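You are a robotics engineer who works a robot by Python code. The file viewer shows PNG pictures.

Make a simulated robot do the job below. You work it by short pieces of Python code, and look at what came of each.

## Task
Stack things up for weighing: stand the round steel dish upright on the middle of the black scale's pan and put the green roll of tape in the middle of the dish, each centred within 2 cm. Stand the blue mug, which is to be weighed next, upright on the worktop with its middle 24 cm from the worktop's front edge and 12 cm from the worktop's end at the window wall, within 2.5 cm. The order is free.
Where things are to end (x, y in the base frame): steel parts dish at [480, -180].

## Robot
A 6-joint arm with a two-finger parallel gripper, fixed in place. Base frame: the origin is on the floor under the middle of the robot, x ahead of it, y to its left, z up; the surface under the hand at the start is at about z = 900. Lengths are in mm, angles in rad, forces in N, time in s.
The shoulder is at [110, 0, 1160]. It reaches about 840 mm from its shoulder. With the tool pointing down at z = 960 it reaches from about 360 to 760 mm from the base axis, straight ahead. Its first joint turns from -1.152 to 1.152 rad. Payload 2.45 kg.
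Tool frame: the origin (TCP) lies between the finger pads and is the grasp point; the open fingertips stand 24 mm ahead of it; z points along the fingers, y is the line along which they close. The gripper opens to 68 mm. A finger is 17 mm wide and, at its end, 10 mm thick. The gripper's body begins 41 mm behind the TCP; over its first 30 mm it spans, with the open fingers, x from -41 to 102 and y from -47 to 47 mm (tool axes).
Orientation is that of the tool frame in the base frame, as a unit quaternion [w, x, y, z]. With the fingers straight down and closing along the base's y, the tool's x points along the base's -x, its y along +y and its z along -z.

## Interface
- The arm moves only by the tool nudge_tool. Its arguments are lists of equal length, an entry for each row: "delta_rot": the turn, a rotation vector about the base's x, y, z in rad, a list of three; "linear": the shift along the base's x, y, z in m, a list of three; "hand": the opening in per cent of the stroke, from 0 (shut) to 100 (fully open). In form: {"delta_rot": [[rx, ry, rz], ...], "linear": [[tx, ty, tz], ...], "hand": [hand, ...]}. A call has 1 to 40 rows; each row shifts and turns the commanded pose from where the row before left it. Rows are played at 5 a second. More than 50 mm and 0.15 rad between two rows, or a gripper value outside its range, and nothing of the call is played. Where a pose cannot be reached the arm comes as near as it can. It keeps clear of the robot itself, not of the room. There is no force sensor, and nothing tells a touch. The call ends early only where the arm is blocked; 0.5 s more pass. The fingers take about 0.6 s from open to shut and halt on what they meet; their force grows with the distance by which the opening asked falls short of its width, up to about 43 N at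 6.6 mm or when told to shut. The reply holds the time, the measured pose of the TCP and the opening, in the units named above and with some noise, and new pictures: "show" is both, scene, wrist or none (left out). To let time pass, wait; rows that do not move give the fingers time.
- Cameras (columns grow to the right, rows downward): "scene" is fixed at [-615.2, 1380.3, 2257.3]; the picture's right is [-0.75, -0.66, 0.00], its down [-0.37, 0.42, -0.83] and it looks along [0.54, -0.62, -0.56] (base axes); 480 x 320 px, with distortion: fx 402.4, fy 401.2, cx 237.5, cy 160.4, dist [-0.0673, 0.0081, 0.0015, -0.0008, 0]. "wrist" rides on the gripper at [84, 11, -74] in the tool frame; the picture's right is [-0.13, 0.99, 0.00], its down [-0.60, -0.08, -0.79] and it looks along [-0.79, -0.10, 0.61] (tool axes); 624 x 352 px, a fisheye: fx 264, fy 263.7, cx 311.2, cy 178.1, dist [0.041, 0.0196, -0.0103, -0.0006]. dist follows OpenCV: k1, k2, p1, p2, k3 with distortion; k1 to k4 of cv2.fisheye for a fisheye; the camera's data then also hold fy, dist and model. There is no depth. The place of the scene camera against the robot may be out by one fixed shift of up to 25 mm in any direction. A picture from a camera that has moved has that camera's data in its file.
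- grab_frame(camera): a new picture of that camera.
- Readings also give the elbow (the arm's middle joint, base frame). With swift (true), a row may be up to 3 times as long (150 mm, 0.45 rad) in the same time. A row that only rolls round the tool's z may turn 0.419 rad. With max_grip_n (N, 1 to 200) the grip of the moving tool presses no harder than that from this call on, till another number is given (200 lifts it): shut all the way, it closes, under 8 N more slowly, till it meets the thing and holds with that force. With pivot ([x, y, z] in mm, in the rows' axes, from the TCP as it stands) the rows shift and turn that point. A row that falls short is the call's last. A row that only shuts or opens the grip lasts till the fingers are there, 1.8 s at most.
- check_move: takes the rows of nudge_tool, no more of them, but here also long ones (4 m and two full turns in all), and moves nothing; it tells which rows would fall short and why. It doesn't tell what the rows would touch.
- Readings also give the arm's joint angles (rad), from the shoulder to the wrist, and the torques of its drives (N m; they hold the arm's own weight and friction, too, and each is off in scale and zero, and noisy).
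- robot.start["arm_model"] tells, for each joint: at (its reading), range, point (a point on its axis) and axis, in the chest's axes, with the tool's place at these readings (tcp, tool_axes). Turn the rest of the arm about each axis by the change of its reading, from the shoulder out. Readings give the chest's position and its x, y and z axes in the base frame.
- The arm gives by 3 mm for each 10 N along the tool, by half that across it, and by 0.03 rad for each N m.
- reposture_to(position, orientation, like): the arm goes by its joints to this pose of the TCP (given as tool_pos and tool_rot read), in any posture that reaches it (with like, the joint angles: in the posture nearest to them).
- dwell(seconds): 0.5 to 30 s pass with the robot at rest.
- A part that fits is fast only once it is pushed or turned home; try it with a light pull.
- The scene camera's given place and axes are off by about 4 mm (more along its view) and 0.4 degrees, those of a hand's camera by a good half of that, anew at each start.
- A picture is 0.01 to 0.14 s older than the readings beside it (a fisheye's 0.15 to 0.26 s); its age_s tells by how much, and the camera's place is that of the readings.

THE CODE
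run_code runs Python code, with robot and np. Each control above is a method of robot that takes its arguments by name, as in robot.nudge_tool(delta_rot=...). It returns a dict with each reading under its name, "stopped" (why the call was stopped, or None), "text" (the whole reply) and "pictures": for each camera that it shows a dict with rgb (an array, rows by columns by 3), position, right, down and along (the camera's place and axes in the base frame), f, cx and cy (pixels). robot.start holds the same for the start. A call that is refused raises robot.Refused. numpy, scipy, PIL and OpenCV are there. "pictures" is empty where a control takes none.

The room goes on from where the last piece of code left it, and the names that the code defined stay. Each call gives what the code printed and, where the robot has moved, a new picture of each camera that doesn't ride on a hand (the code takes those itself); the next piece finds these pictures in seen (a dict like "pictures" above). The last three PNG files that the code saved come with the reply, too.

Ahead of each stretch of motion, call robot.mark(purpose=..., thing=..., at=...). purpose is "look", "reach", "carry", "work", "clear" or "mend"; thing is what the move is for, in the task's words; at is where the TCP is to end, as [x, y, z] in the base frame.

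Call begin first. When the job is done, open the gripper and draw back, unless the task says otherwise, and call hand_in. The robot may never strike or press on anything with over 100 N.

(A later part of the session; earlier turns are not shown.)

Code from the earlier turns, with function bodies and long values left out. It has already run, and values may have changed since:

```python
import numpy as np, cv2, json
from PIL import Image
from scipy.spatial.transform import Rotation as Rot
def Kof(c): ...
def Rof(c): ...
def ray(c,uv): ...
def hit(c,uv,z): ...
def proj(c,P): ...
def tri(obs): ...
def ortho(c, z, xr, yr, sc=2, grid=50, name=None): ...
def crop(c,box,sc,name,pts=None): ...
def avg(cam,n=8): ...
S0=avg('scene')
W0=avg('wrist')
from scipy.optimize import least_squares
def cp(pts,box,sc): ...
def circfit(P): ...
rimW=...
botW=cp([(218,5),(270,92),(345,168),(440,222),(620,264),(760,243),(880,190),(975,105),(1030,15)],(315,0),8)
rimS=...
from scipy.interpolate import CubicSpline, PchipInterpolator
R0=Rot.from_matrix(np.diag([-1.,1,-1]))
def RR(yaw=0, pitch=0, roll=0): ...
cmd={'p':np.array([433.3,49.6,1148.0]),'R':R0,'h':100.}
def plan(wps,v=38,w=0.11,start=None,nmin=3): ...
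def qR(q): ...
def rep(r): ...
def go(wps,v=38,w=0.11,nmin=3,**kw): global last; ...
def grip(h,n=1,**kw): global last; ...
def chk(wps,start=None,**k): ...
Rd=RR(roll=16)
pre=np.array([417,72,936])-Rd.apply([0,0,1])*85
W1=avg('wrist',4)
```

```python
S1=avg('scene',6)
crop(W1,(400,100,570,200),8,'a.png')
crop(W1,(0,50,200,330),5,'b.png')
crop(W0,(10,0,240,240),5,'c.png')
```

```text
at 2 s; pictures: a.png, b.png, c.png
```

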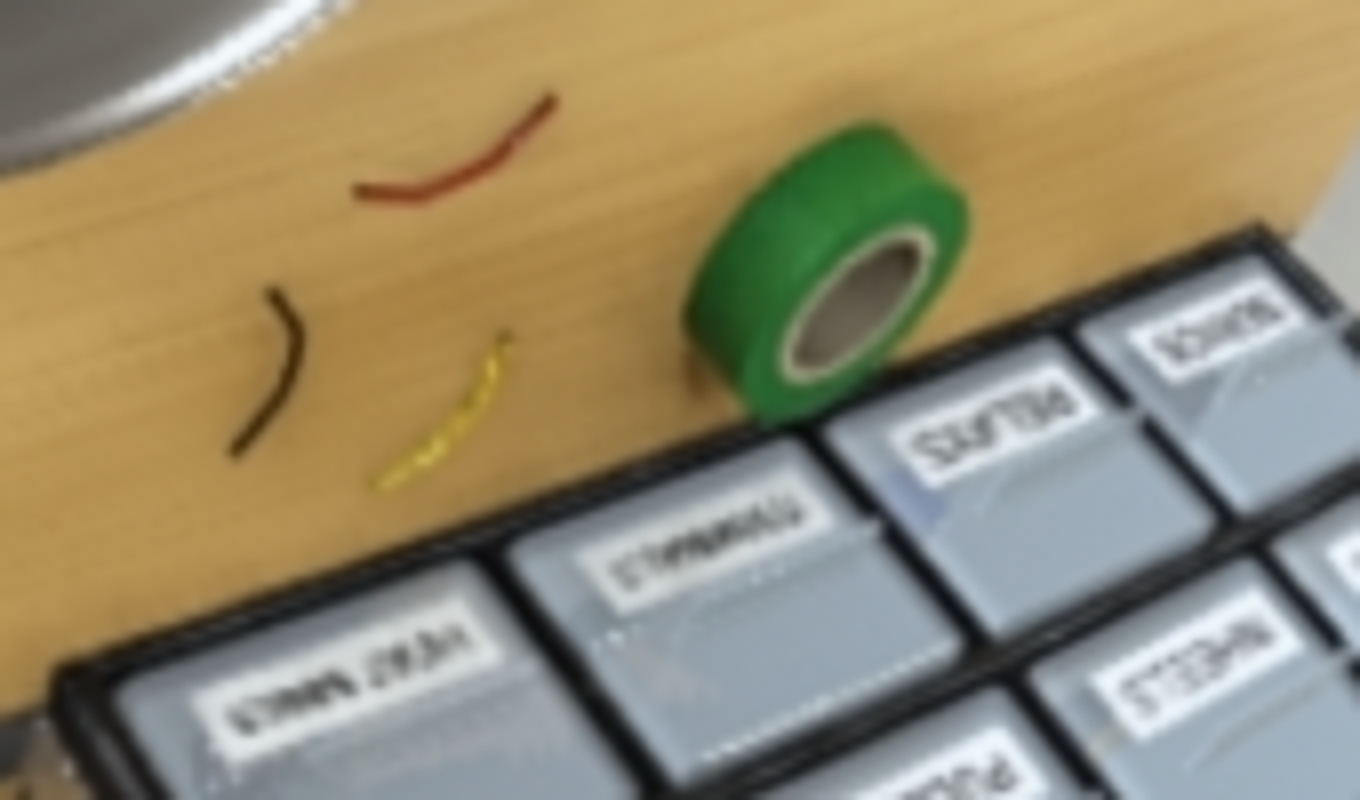

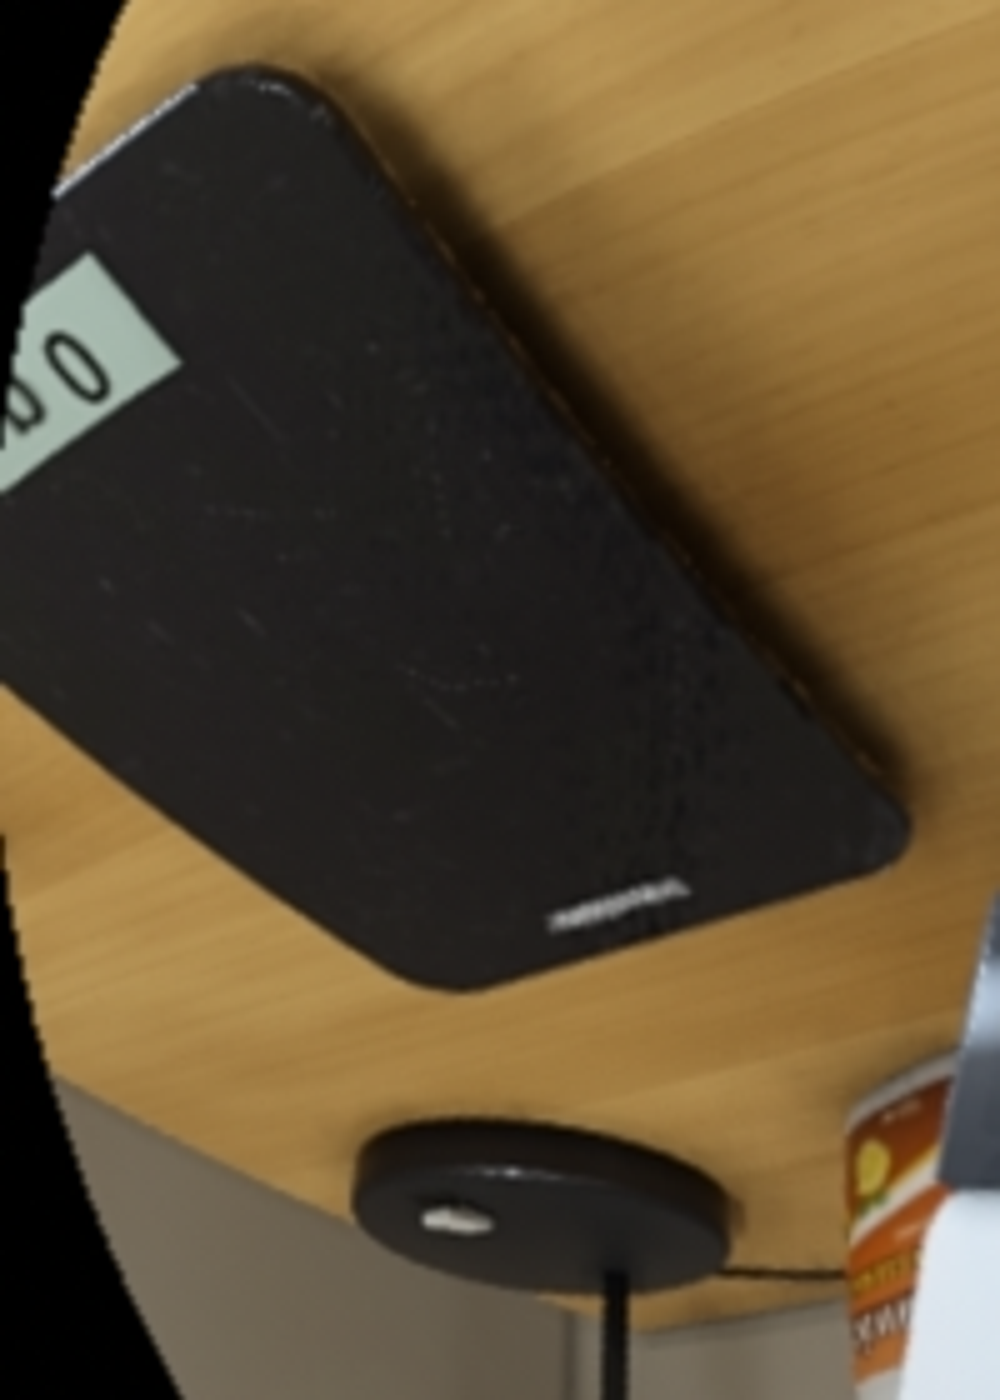

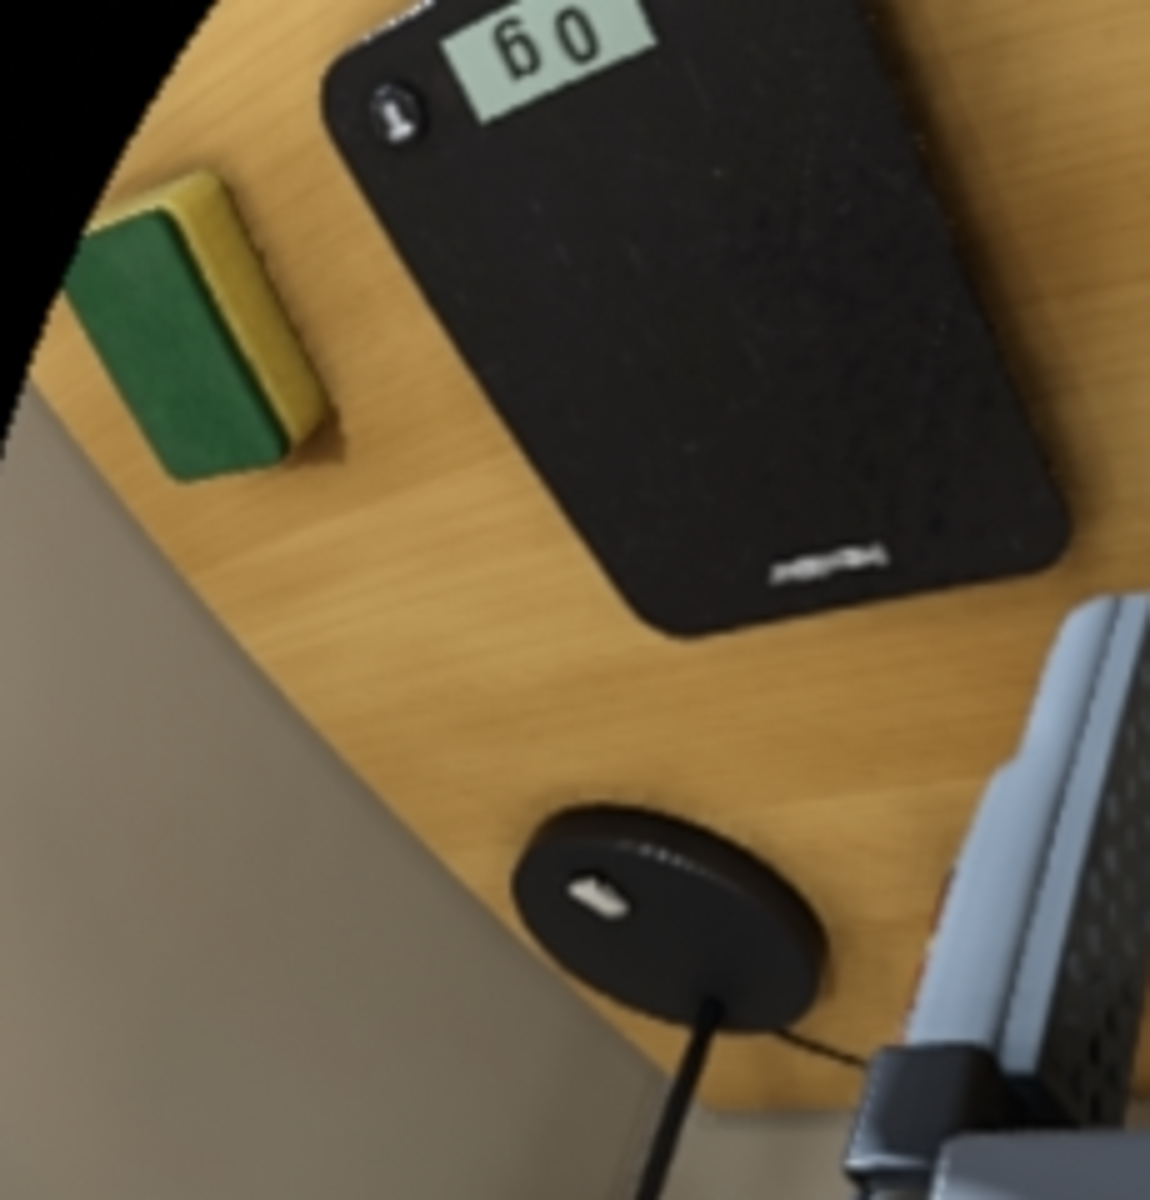

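```python
crop(W1,(295,0,500,135),7,'a.png')
tp=np.array(last['tool_pos']); Rt=qR(last['tool_rot'])
g=31.1/2
pts=[tp+Rt.apply([sx*8.5,sy*yy,24]) for sx in(-1,1) for sy in(-1,1) for yy in (g,g+10)]
crop(W1,(220,90,410,230),7,'b.png',proj(W1,pts))
crop(W0,(410,110,610,330),5,'c.png')
```

```text
at 2 s; pictures: a.png, b.png, c.png
```

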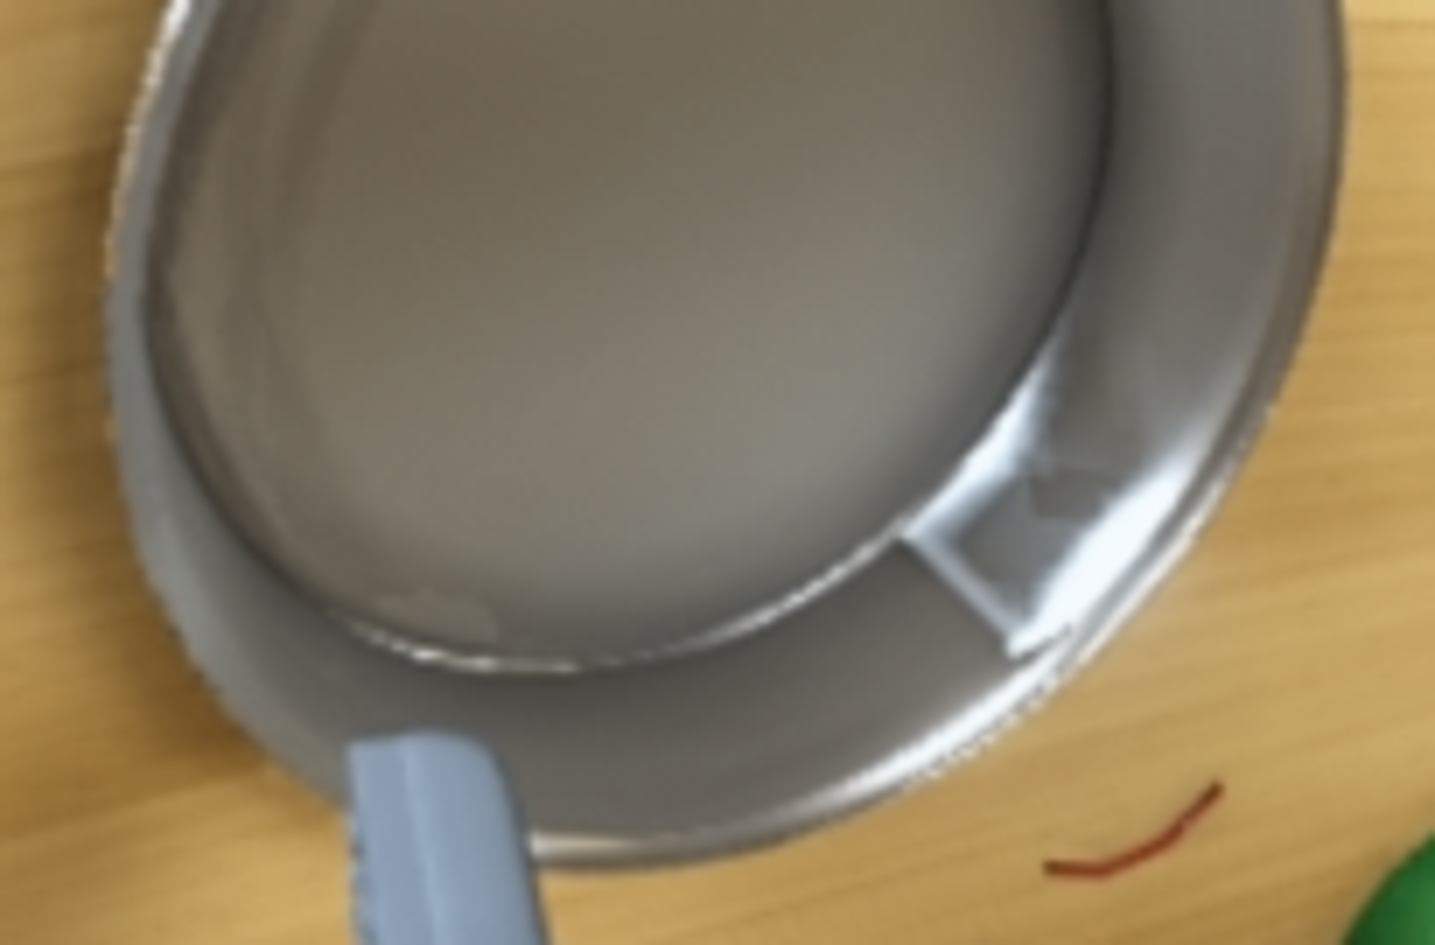

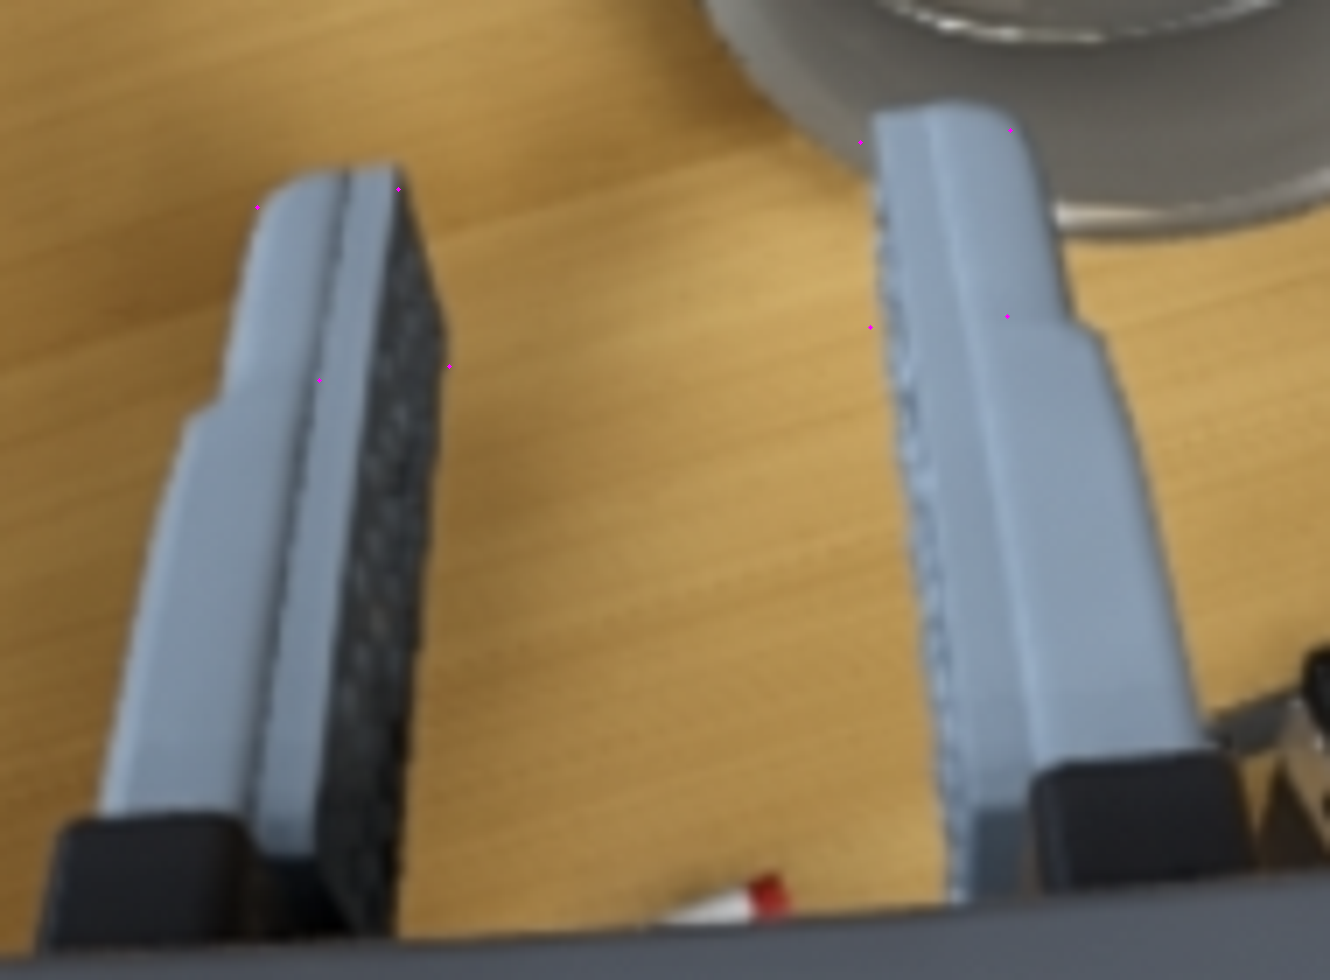

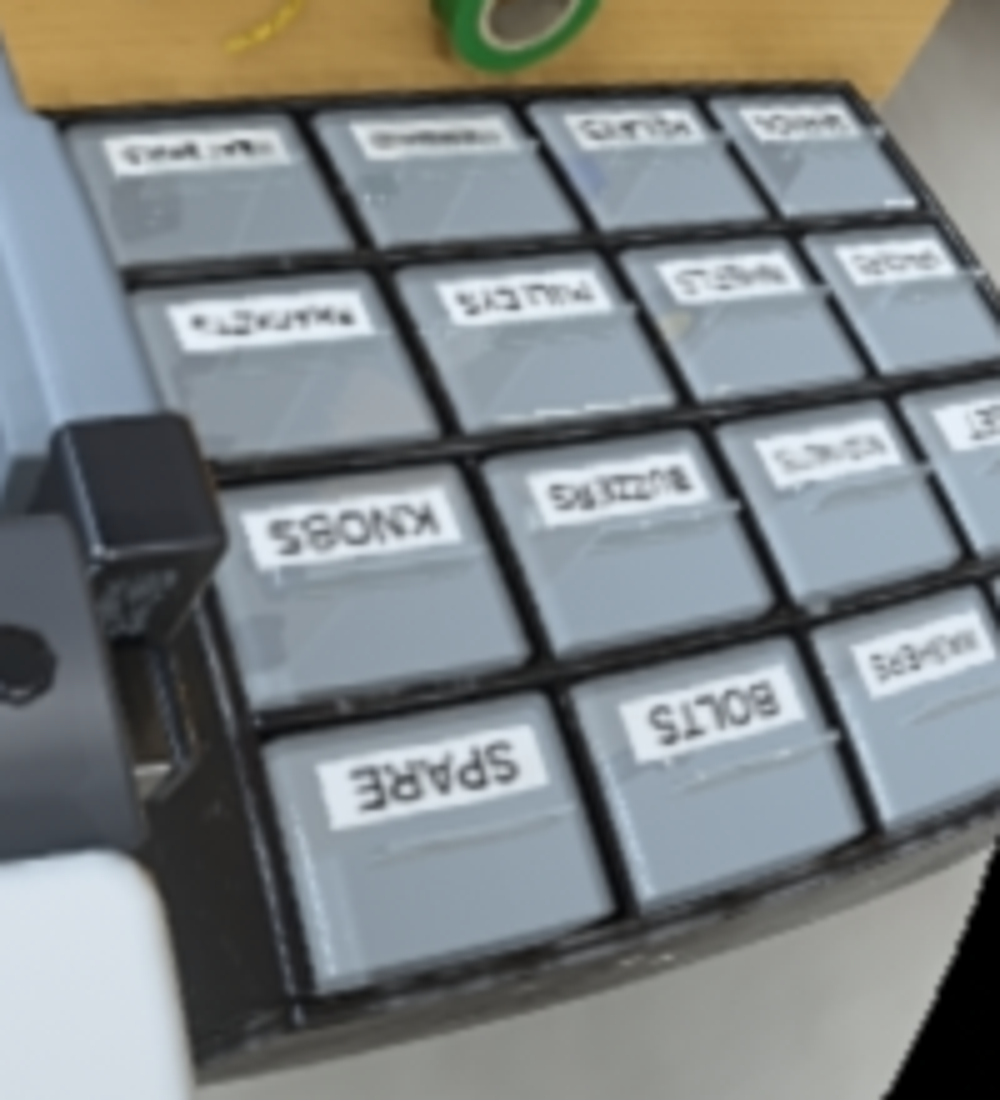

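```python
views={'W0':W0,'W1':W1,'S':S0}
obs={}
def add(v,box,sc,d):
    for k,p in d.items(): obs.setdefault(k,{})[v]=cp([p],box,sc)[0]
add('W0',(420,55),10,dict(r1=(308,228),r2=(555,178),k1=(208,326),k2=(176,539),y1=(512,486),y2=(355,643),tape=(962,556)))
add('W1',(400,100),8,dict(r1=(356,191),r2=(553,98),k1=(272,290),k2=(233,456),y1=(507,335),y2=(376,487),tape=(858,304),cabL=(1260,222),cabR=(52,668)))
add('S',(175,180),22,dict(r1=(885,450),r2=(803,528),k1=(875,378),k2=(752,315),tape=(332,562),cabR=(683,180)))
add('W1',(0,50),5,dict(d1=(182,362),zero=(77,368),logo=(620,905),btn=(457,1219),post=(616,1272)))
add('W0',(10,0),5,dict(d1=(657,41),zero=(577,35),logo=(829,565),btn=(598,898),post=(713,1003),T=(397,118),d2=(484,125),d3=(441,42),sp1=(172,482),sp2=(290,462),sp3=(168,205)))
add('S',(250,140),18,dict(logo=(282,413),T=(825,532),d1=(640,645),d2=(765,557),d3=(820,585),sp1=(955,207),sp2=(830,280),sp3=(1035,410)))
add('W0',(410,110),5,dict(cabL=(850,82)))
add('W0',(265,140),8,dict(m1=(62,183),m2=(655,75),m3=(258,150)))
add('S',(180,70),7,dict(m1=(372,655),m2=(268,738),m3=(342,680)))
flat={'r1':1,'r2':1,'k1':1,'k2':1,'y1':1,'y2':1,'cabL':0,'cabR':0}
fing=[(np.array([8.5,-g,24]),cp([(398,163)],(220,90),7)[0]),(np.array([8.5,g,24]),cp([(873,115)],(220,90),7)[0]),(np.array([-8.5,-g,24]),cp([(449,335)],(220,90),7)[0])]
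def corr(c,x):
    # x: shift and turn in the camera's own axes
    R=Rof(c); U,_,Vt=np.linalg.svd(R); R=U@Vt
    d=dict(c); d['position']=np.array(c['position'])+R@x[:3]; R2=R@Rot.from_rotvec(x[3:6]).as_matrix()
    d['right'],d['down'],d['along']=R2.T; return d
tp1=np.array([417,48.8,1017.7]);Rt1=Rd
def BA(verbose=True):
    global HE,SE,ZT,PT,CV
    names=[k for k in obs if len(obs[k])>1]; wv=[k for k in views if k!='S']
    X0=np.array([tri([(views[v],uv) for v,uv in obs[k].items()])[0] for k in names])
    def unpack(x):
        he=x[:6];se=x[6:12];zt=x[12];pv=x[13:13+6*len(wv)].reshape(-1,6);X=x[13+6*len(wv):].reshape(-1,3)
        cv={v:corr(views[v],he+pv[i]) for i,v in enumerate(wv)}; cv['S']=corr(views['S'],se)
        return he,se,zt,pv,X,cv
    def res(x):
        he,se,zt,pv,X,cv=unpack(x); r=[]
        for k,P in zip(names,X):
            for v,uv in obs[k].items(): r+=list((proj(cv[v],P)[0]-uv)/(0.5 if v!='S' else 0.5))
            if k in flat: r.append((P[2]-zt-flat[k])/1.0)
        for P,uv in fing: r+=list((proj(corr(W1,he),tp1+Rt1.apply(P))[0]-uv)/2.)
        r+=list(he[:3]/2.)+list(he[3:]/0.004)+list(se[:3]/15)+list(se[3:]/0.007)+list((pv/[.6,.6,.6,.001,.001,.001]).ravel())+[(zt-900)/5]
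        return np.array(r)
    x0=np.r_[np.zeros(12),900,np.zeros(6*len(wv)),X0.ravel()]
    o=least_squares(res,x0,loss='soft_l1',x_scale='jac')
    HE,SE,ZT,pv,X,CV=unpack(o.x); PT=dict(zip(names,X))
    print('cost',o.cost,'HE',HE.round(4),'SE',SE.round(4),'ZT',ZT)
    if verbose:
        for k in names: print(k,PT[k].round(1),{v:(proj(CV[v],PT[k])[0]-uv).round(1).tolist() for v,uv in obs[k].items()})
np.set_printoptions(suppress=True)
BA()
rimW1=cp([(168,5),(118,170),(105,330),(135,540),(215,700),(320,805),(620,872),(800,840),(1000,735),(1200,530),(1310,300),(1348,80)],(295,0),7)
botW1=cp([(210,5),(160,180),(148,330),(200,490),(300,600),(420,655),(560,667),(740,625),(900,525),(1040,360),(1108,150),(1105,20)],(295,0),7)
for z in [925,928,931,934,937]:
    print(z,circfit(hit(CV['W0'],rimW,z)),circfit(hit(CV['W1'],rimW1,z)),circfit(hit(CV['S'],rimS,z)))
for z in [898,902,906]: print(z,circfit(hit(CV['W0'],botW,z)),circfit(hit(CV['W1'],botW1,z)))
```

```text
cost 10.956787887894706 HE [-0.4387  2.6359 -0.9818  0.002  -0.0007  0.0009] SE [-3.2132  6.9612  8.6814 -0.0021 -0.006   0.0027] ZT 897.6536656760082
r1 [554.6 241.1 898.1] {'W0': [0.1, -0.1], 'W1': [0.0, 0.1], 'S': [0.3, -0.5]}
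r2 [545.2 280.3 898.6] {'W0': [-0.0, -0.1], 'W1': [0.1, 0.1], 'S': [0.0, 0.3]}
k1 [571.7 227.9 898.6] {'W0': [0.1, -0.0], 'W1': [-0.1, 0.1], 'S': [0.1, 0.1]}
k2 [613.  230.3 898.7] {'W0': [-0.2, -0.0], 'W1': [0.2, -0.0], 'S': [-0.2, -0.1]}
y1 [603.7 290.3 898.7] {'W0': [0.3, -0.1], 'W1': [-0.3, 0.1]}
y2 [637.2 269.6 898.9] {'W0': [0.1, 0.1], 'W1': [-0.2, -0.1]}
tape [605.3 372.9 916.8] {'W0': [0.1, 0.1], 'W1': [-0.1, -0.1], 'S': [0.1, -0.1]}
cabL [662.8 603.8 898. ] {'W1': [-0.2, -0.4], 'W0': [0.1, 0.3]}
cabR [663.6 201.6 897.5] {'W1': [0.0, 0.0], 'S': [0.1, -0.1]}
d1 [ 388.8 -154.3  909.8] {'W1': [-0.0, 0.1], 'W0': [0.1, -0.1], 'S': [0.3, 0.7]}
zero [ 379.1 -177.1  908.4] {'W1': [0.1, 0.0], 'W0': [-0.1, -0.1]}
logo [ 558.3 -184.7  908.5] {'W1': [-0.2, 0.1], 'W0': [0.2, 0.0], 'S': [-0.3, 0.2]}
btn [ 701.1 -398.3  913.2] {'W1': [-0.1, 0.0], 'W0': [0.1, 0.0]}
post [ 795.7 -399.1  907.5] {'W1': [-0.0, 0.0], 'W0': [0.0, 0.0]}
T [ 376.5 -233.3  921. ] {'W0': [0.0, -0.0], 'S': [0.0, -0.0]}
d2 [ 390.2 -216.   911.2] {'W0': [-0.1, 0.0], 'S': [-0.5, 0.4]}
d3 [ 364.2 -211.1  916.8] {'W0': [-0.1, 0.0], 'S': [-0.2, 0.2]}
sp1 [ 440.7 -401.6  935.3] {'W0': [0.0, -0.0], 'S': [0.0, -0.2]}
sp2 [ 456.4 -352.8  924.6] {'W0': [0.1, -0.0], 'S': [0.1, -0.3]}
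sp3 [ 362.6 -332.8  923.5] {'W0': [0.0, -0.0], 'S': [0.1, -0.2]}
m1 [696.7 -55.5 911.8] {'W0': [0.0, -0.0], 'S': [-0.1, -0.1]}
m2 [688.3  79.1 902.8] {'W0': [0.0, 0.0], 'S': [0.0, 0.1]}
m3 [688.   -8.7 915.1] {'W0': [0.0, -0.0], 'S': [-0.1, -0.1]}
925 [419.3 150.2  79.2   0.4] [422.  154.8  82.3   0.5] [425.7 132.   77.8   1. ]
928 [418.6 149.3  78.4   0.3] [420.4 152.7  80.9   0.5] [423.4 134.8  77.6   1. ]
931 [417.9 148.4  77.6   0.3] [418.8 150.7  79.4   0.5] [421.  137.7  77.4   1. ]
934 [417.2 147.5  76.8   0.3] [417.2 148.6  77.9   0.5] [418.7 140.5  77.2   1. ]
937 [416.5 146.6  76.1   0.3] [415.7 146.5  76.5   0.5] [416.3 143.3  77.1   1. ]
898 [416.9 149.1  67.    0.3] [420.8 152.6  67.1   0.9]
902 [416.1 148.   66.2   0.3] [419.  150.2  65.8   0.8]
906 [415.3 146.9  65.3   0.3] [417.2 147.9  64.4   0.8]
at 2 s; pictures: none, as the robot has not moved
```

```python
robot.mark(purpose='reach',thing='round steel dish',at=[416.5,72.8,935])
go([([416.5,72.8,935],Rd,42)],v=30)
W2=avg('wrist',3)
grip(0)
W3=avg('wrist',3)
Image.fromarray(W2['rgb']).resize((1248,704),Image.LANCZOS).save('a.png')
Image.fromarray(W3['rgb']).resize((1248,704),Image.LANCZOS).save('b.png')
```

```text
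t 3.1 stopped None pos [415.3, 72.1, 934.4] cmd [416.5  72.8 935. ] roterr [-0.     0.002  0.002] grip 29.7
  q [-0.079, 0.503, 0.0, 2.339, 0.796, 0.393, -0.679] tau [-0.27, -7.92, 0.44, -2.31, 0.01, 0.29, 0.06]
t 3.7 stopped None pos [414.5, 73.4, 937.8] cmd [416.5  72.8 935. ] roterr [0.014 0.    0.014] grip 3.7
  q [-0.073, 0.497, 0.0, 2.339, 0.813, 0.408, -0.709] tau [0.87, -6.25, 0.45, -2.58, 0.24, -0.77, 0.36]
at 4 s; pictures: scene, a.png, b.png
```

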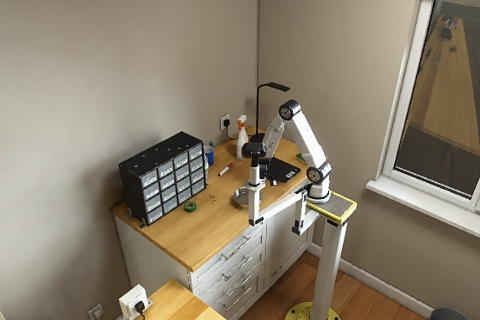

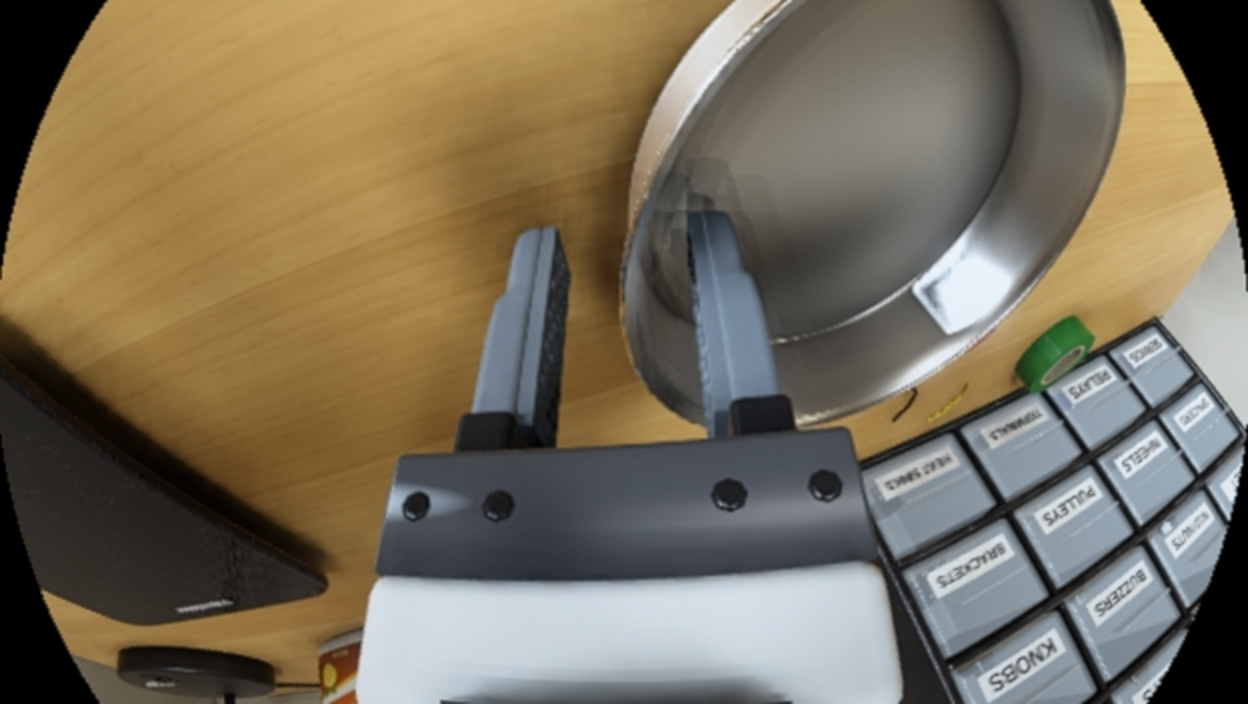

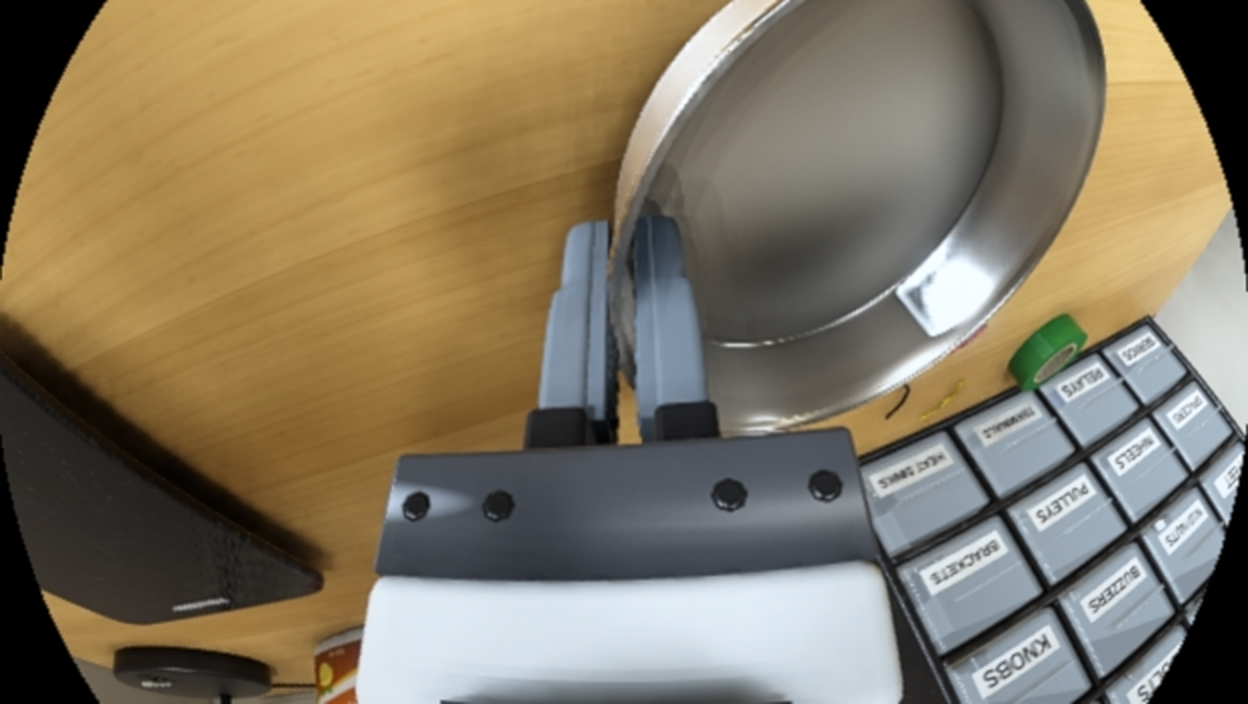

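```python
robot.mark(purpose='carry',thing='round steel dish',at=[479,-254,947])
Rd2=RR(roll=18)
go([([418,68,975],Rd,0),([445,-70,1010],Rd2,0),([479,-250,988],Rd2,0)],v=36)
W4=avg('wrist',4); S4=avg('scene',4)
Image.fromarray(W4['rgb']).resize((1248,704),Image.LANCZOS).save('a.png')
crop(W4,(295,0,575,230),5,'b.png')
crop(S4,(220,70,340,210),8,'c.png')
```

```text
t 7.0 stopped None pos [477.4, -250.5, 987.8] cmd [ 479. -250.  988.] roterr [-0.005  0.006  0.003] grip 3.4
  q [0.688, 0.686, 0.0, 1.703, 0.284, 0.976, -0.876] tau [-0.35, -11.29, 0.52, -4.29, 0.37, 0.54, -0.02]
at 7 s; pictures: scene, a.png, b.png, c.png
```

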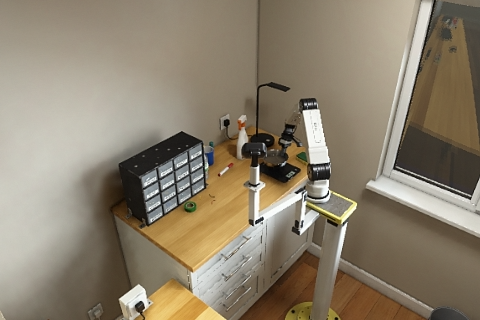

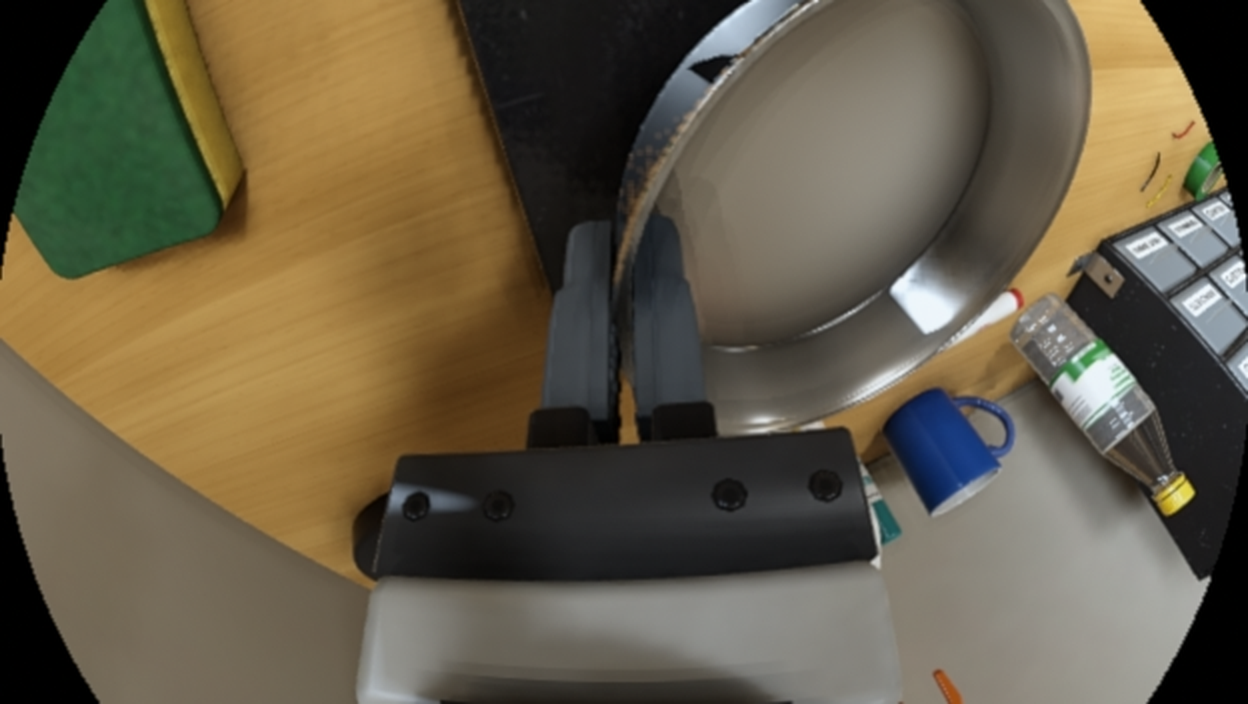

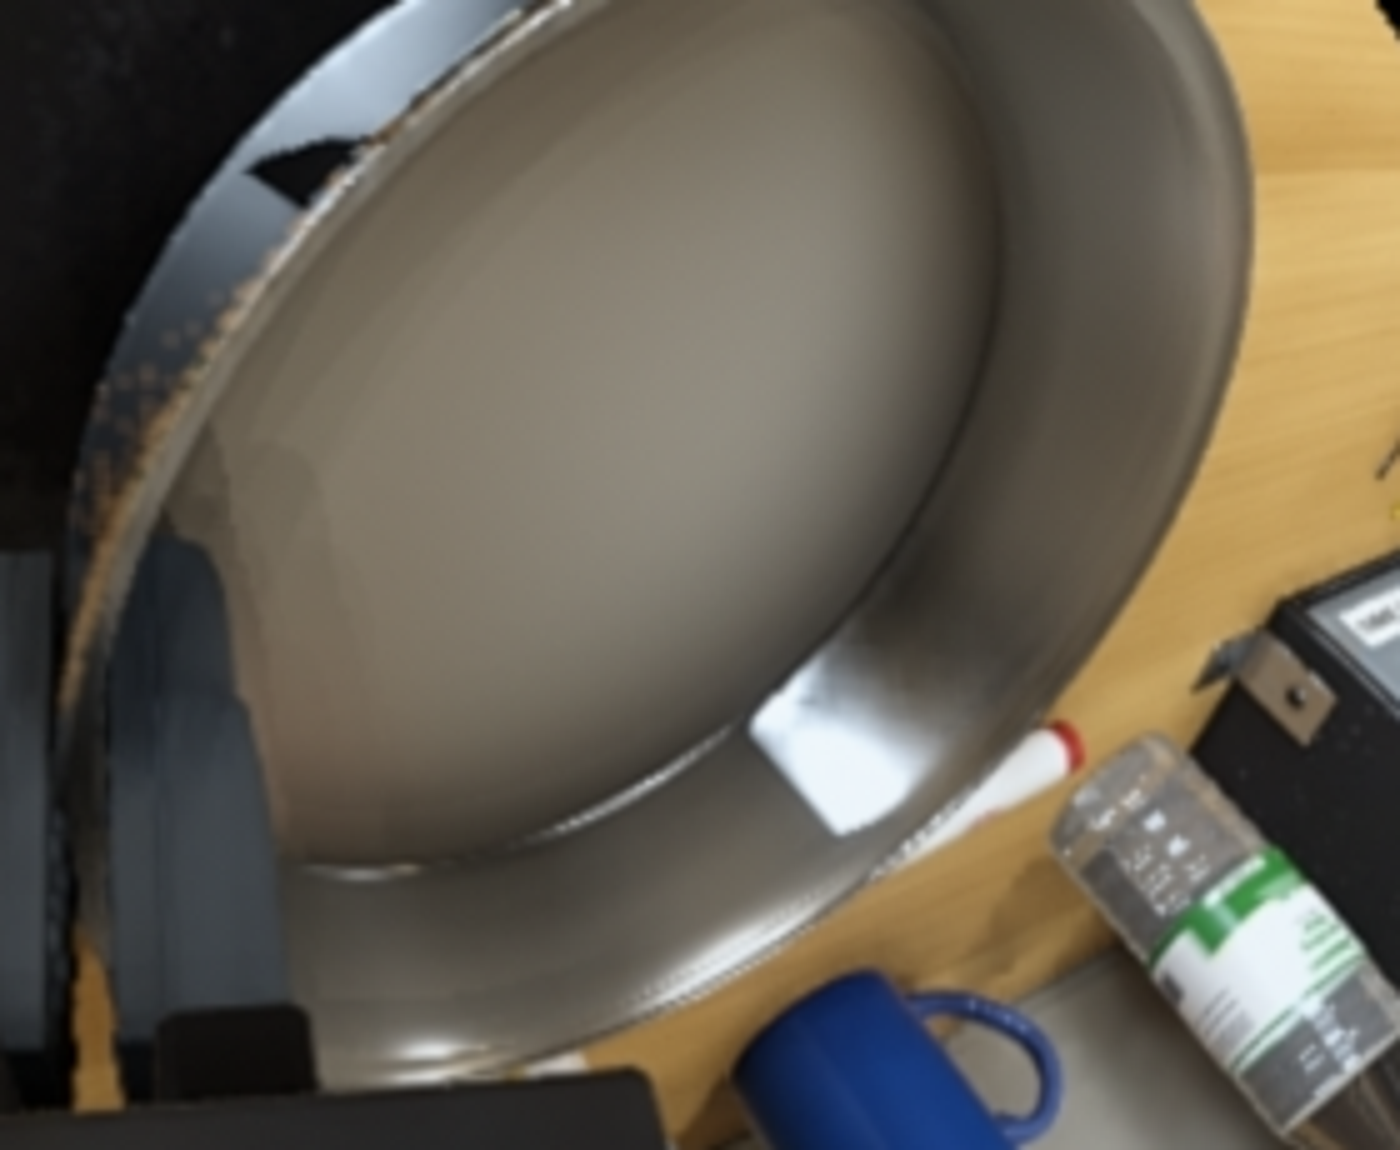

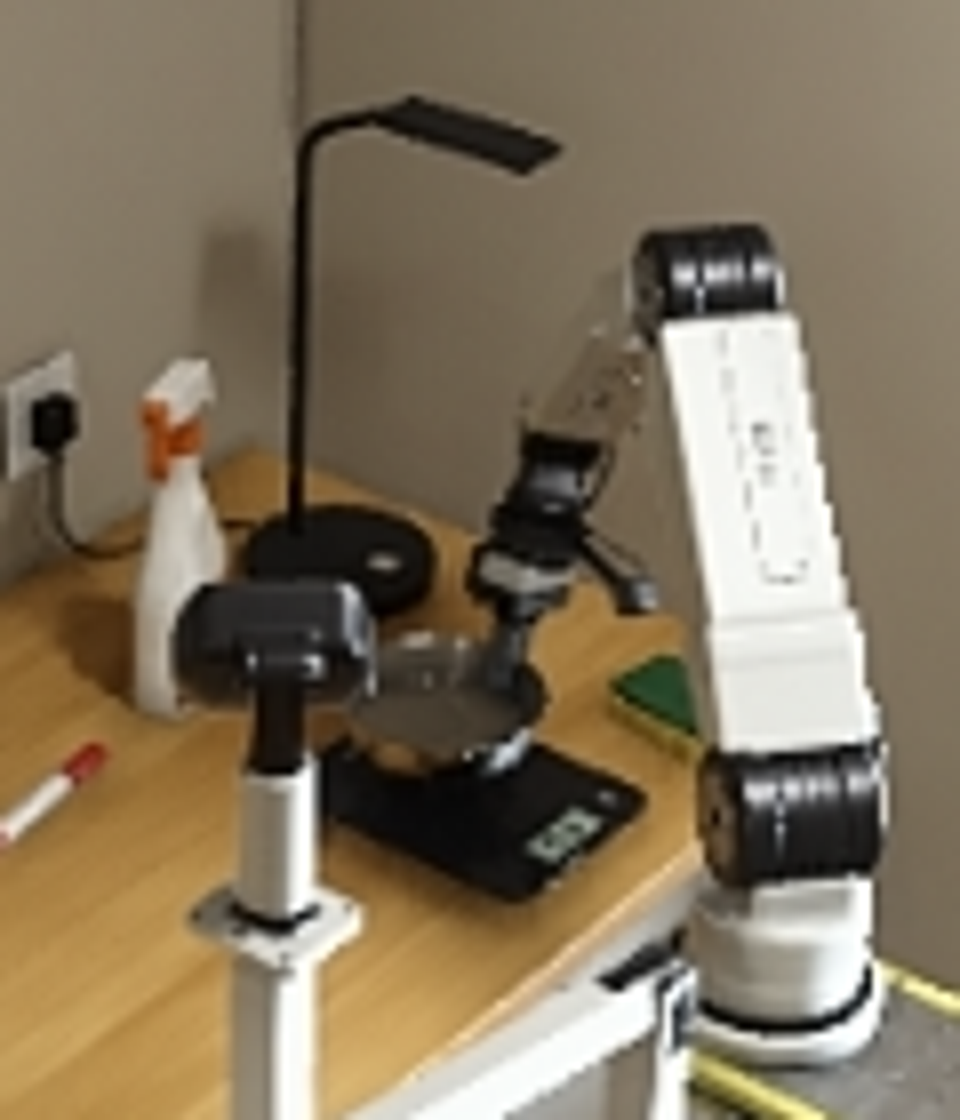

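```python
crop(W2,(295,0,575,230),5,'a.png')
crop(W4,(420,50,624,300),5,'b.png')
crop(W4,(0,0,300,310),4,'c.png')
```

```text
at 7 s; pictures: a.png, b.png, c.png
```

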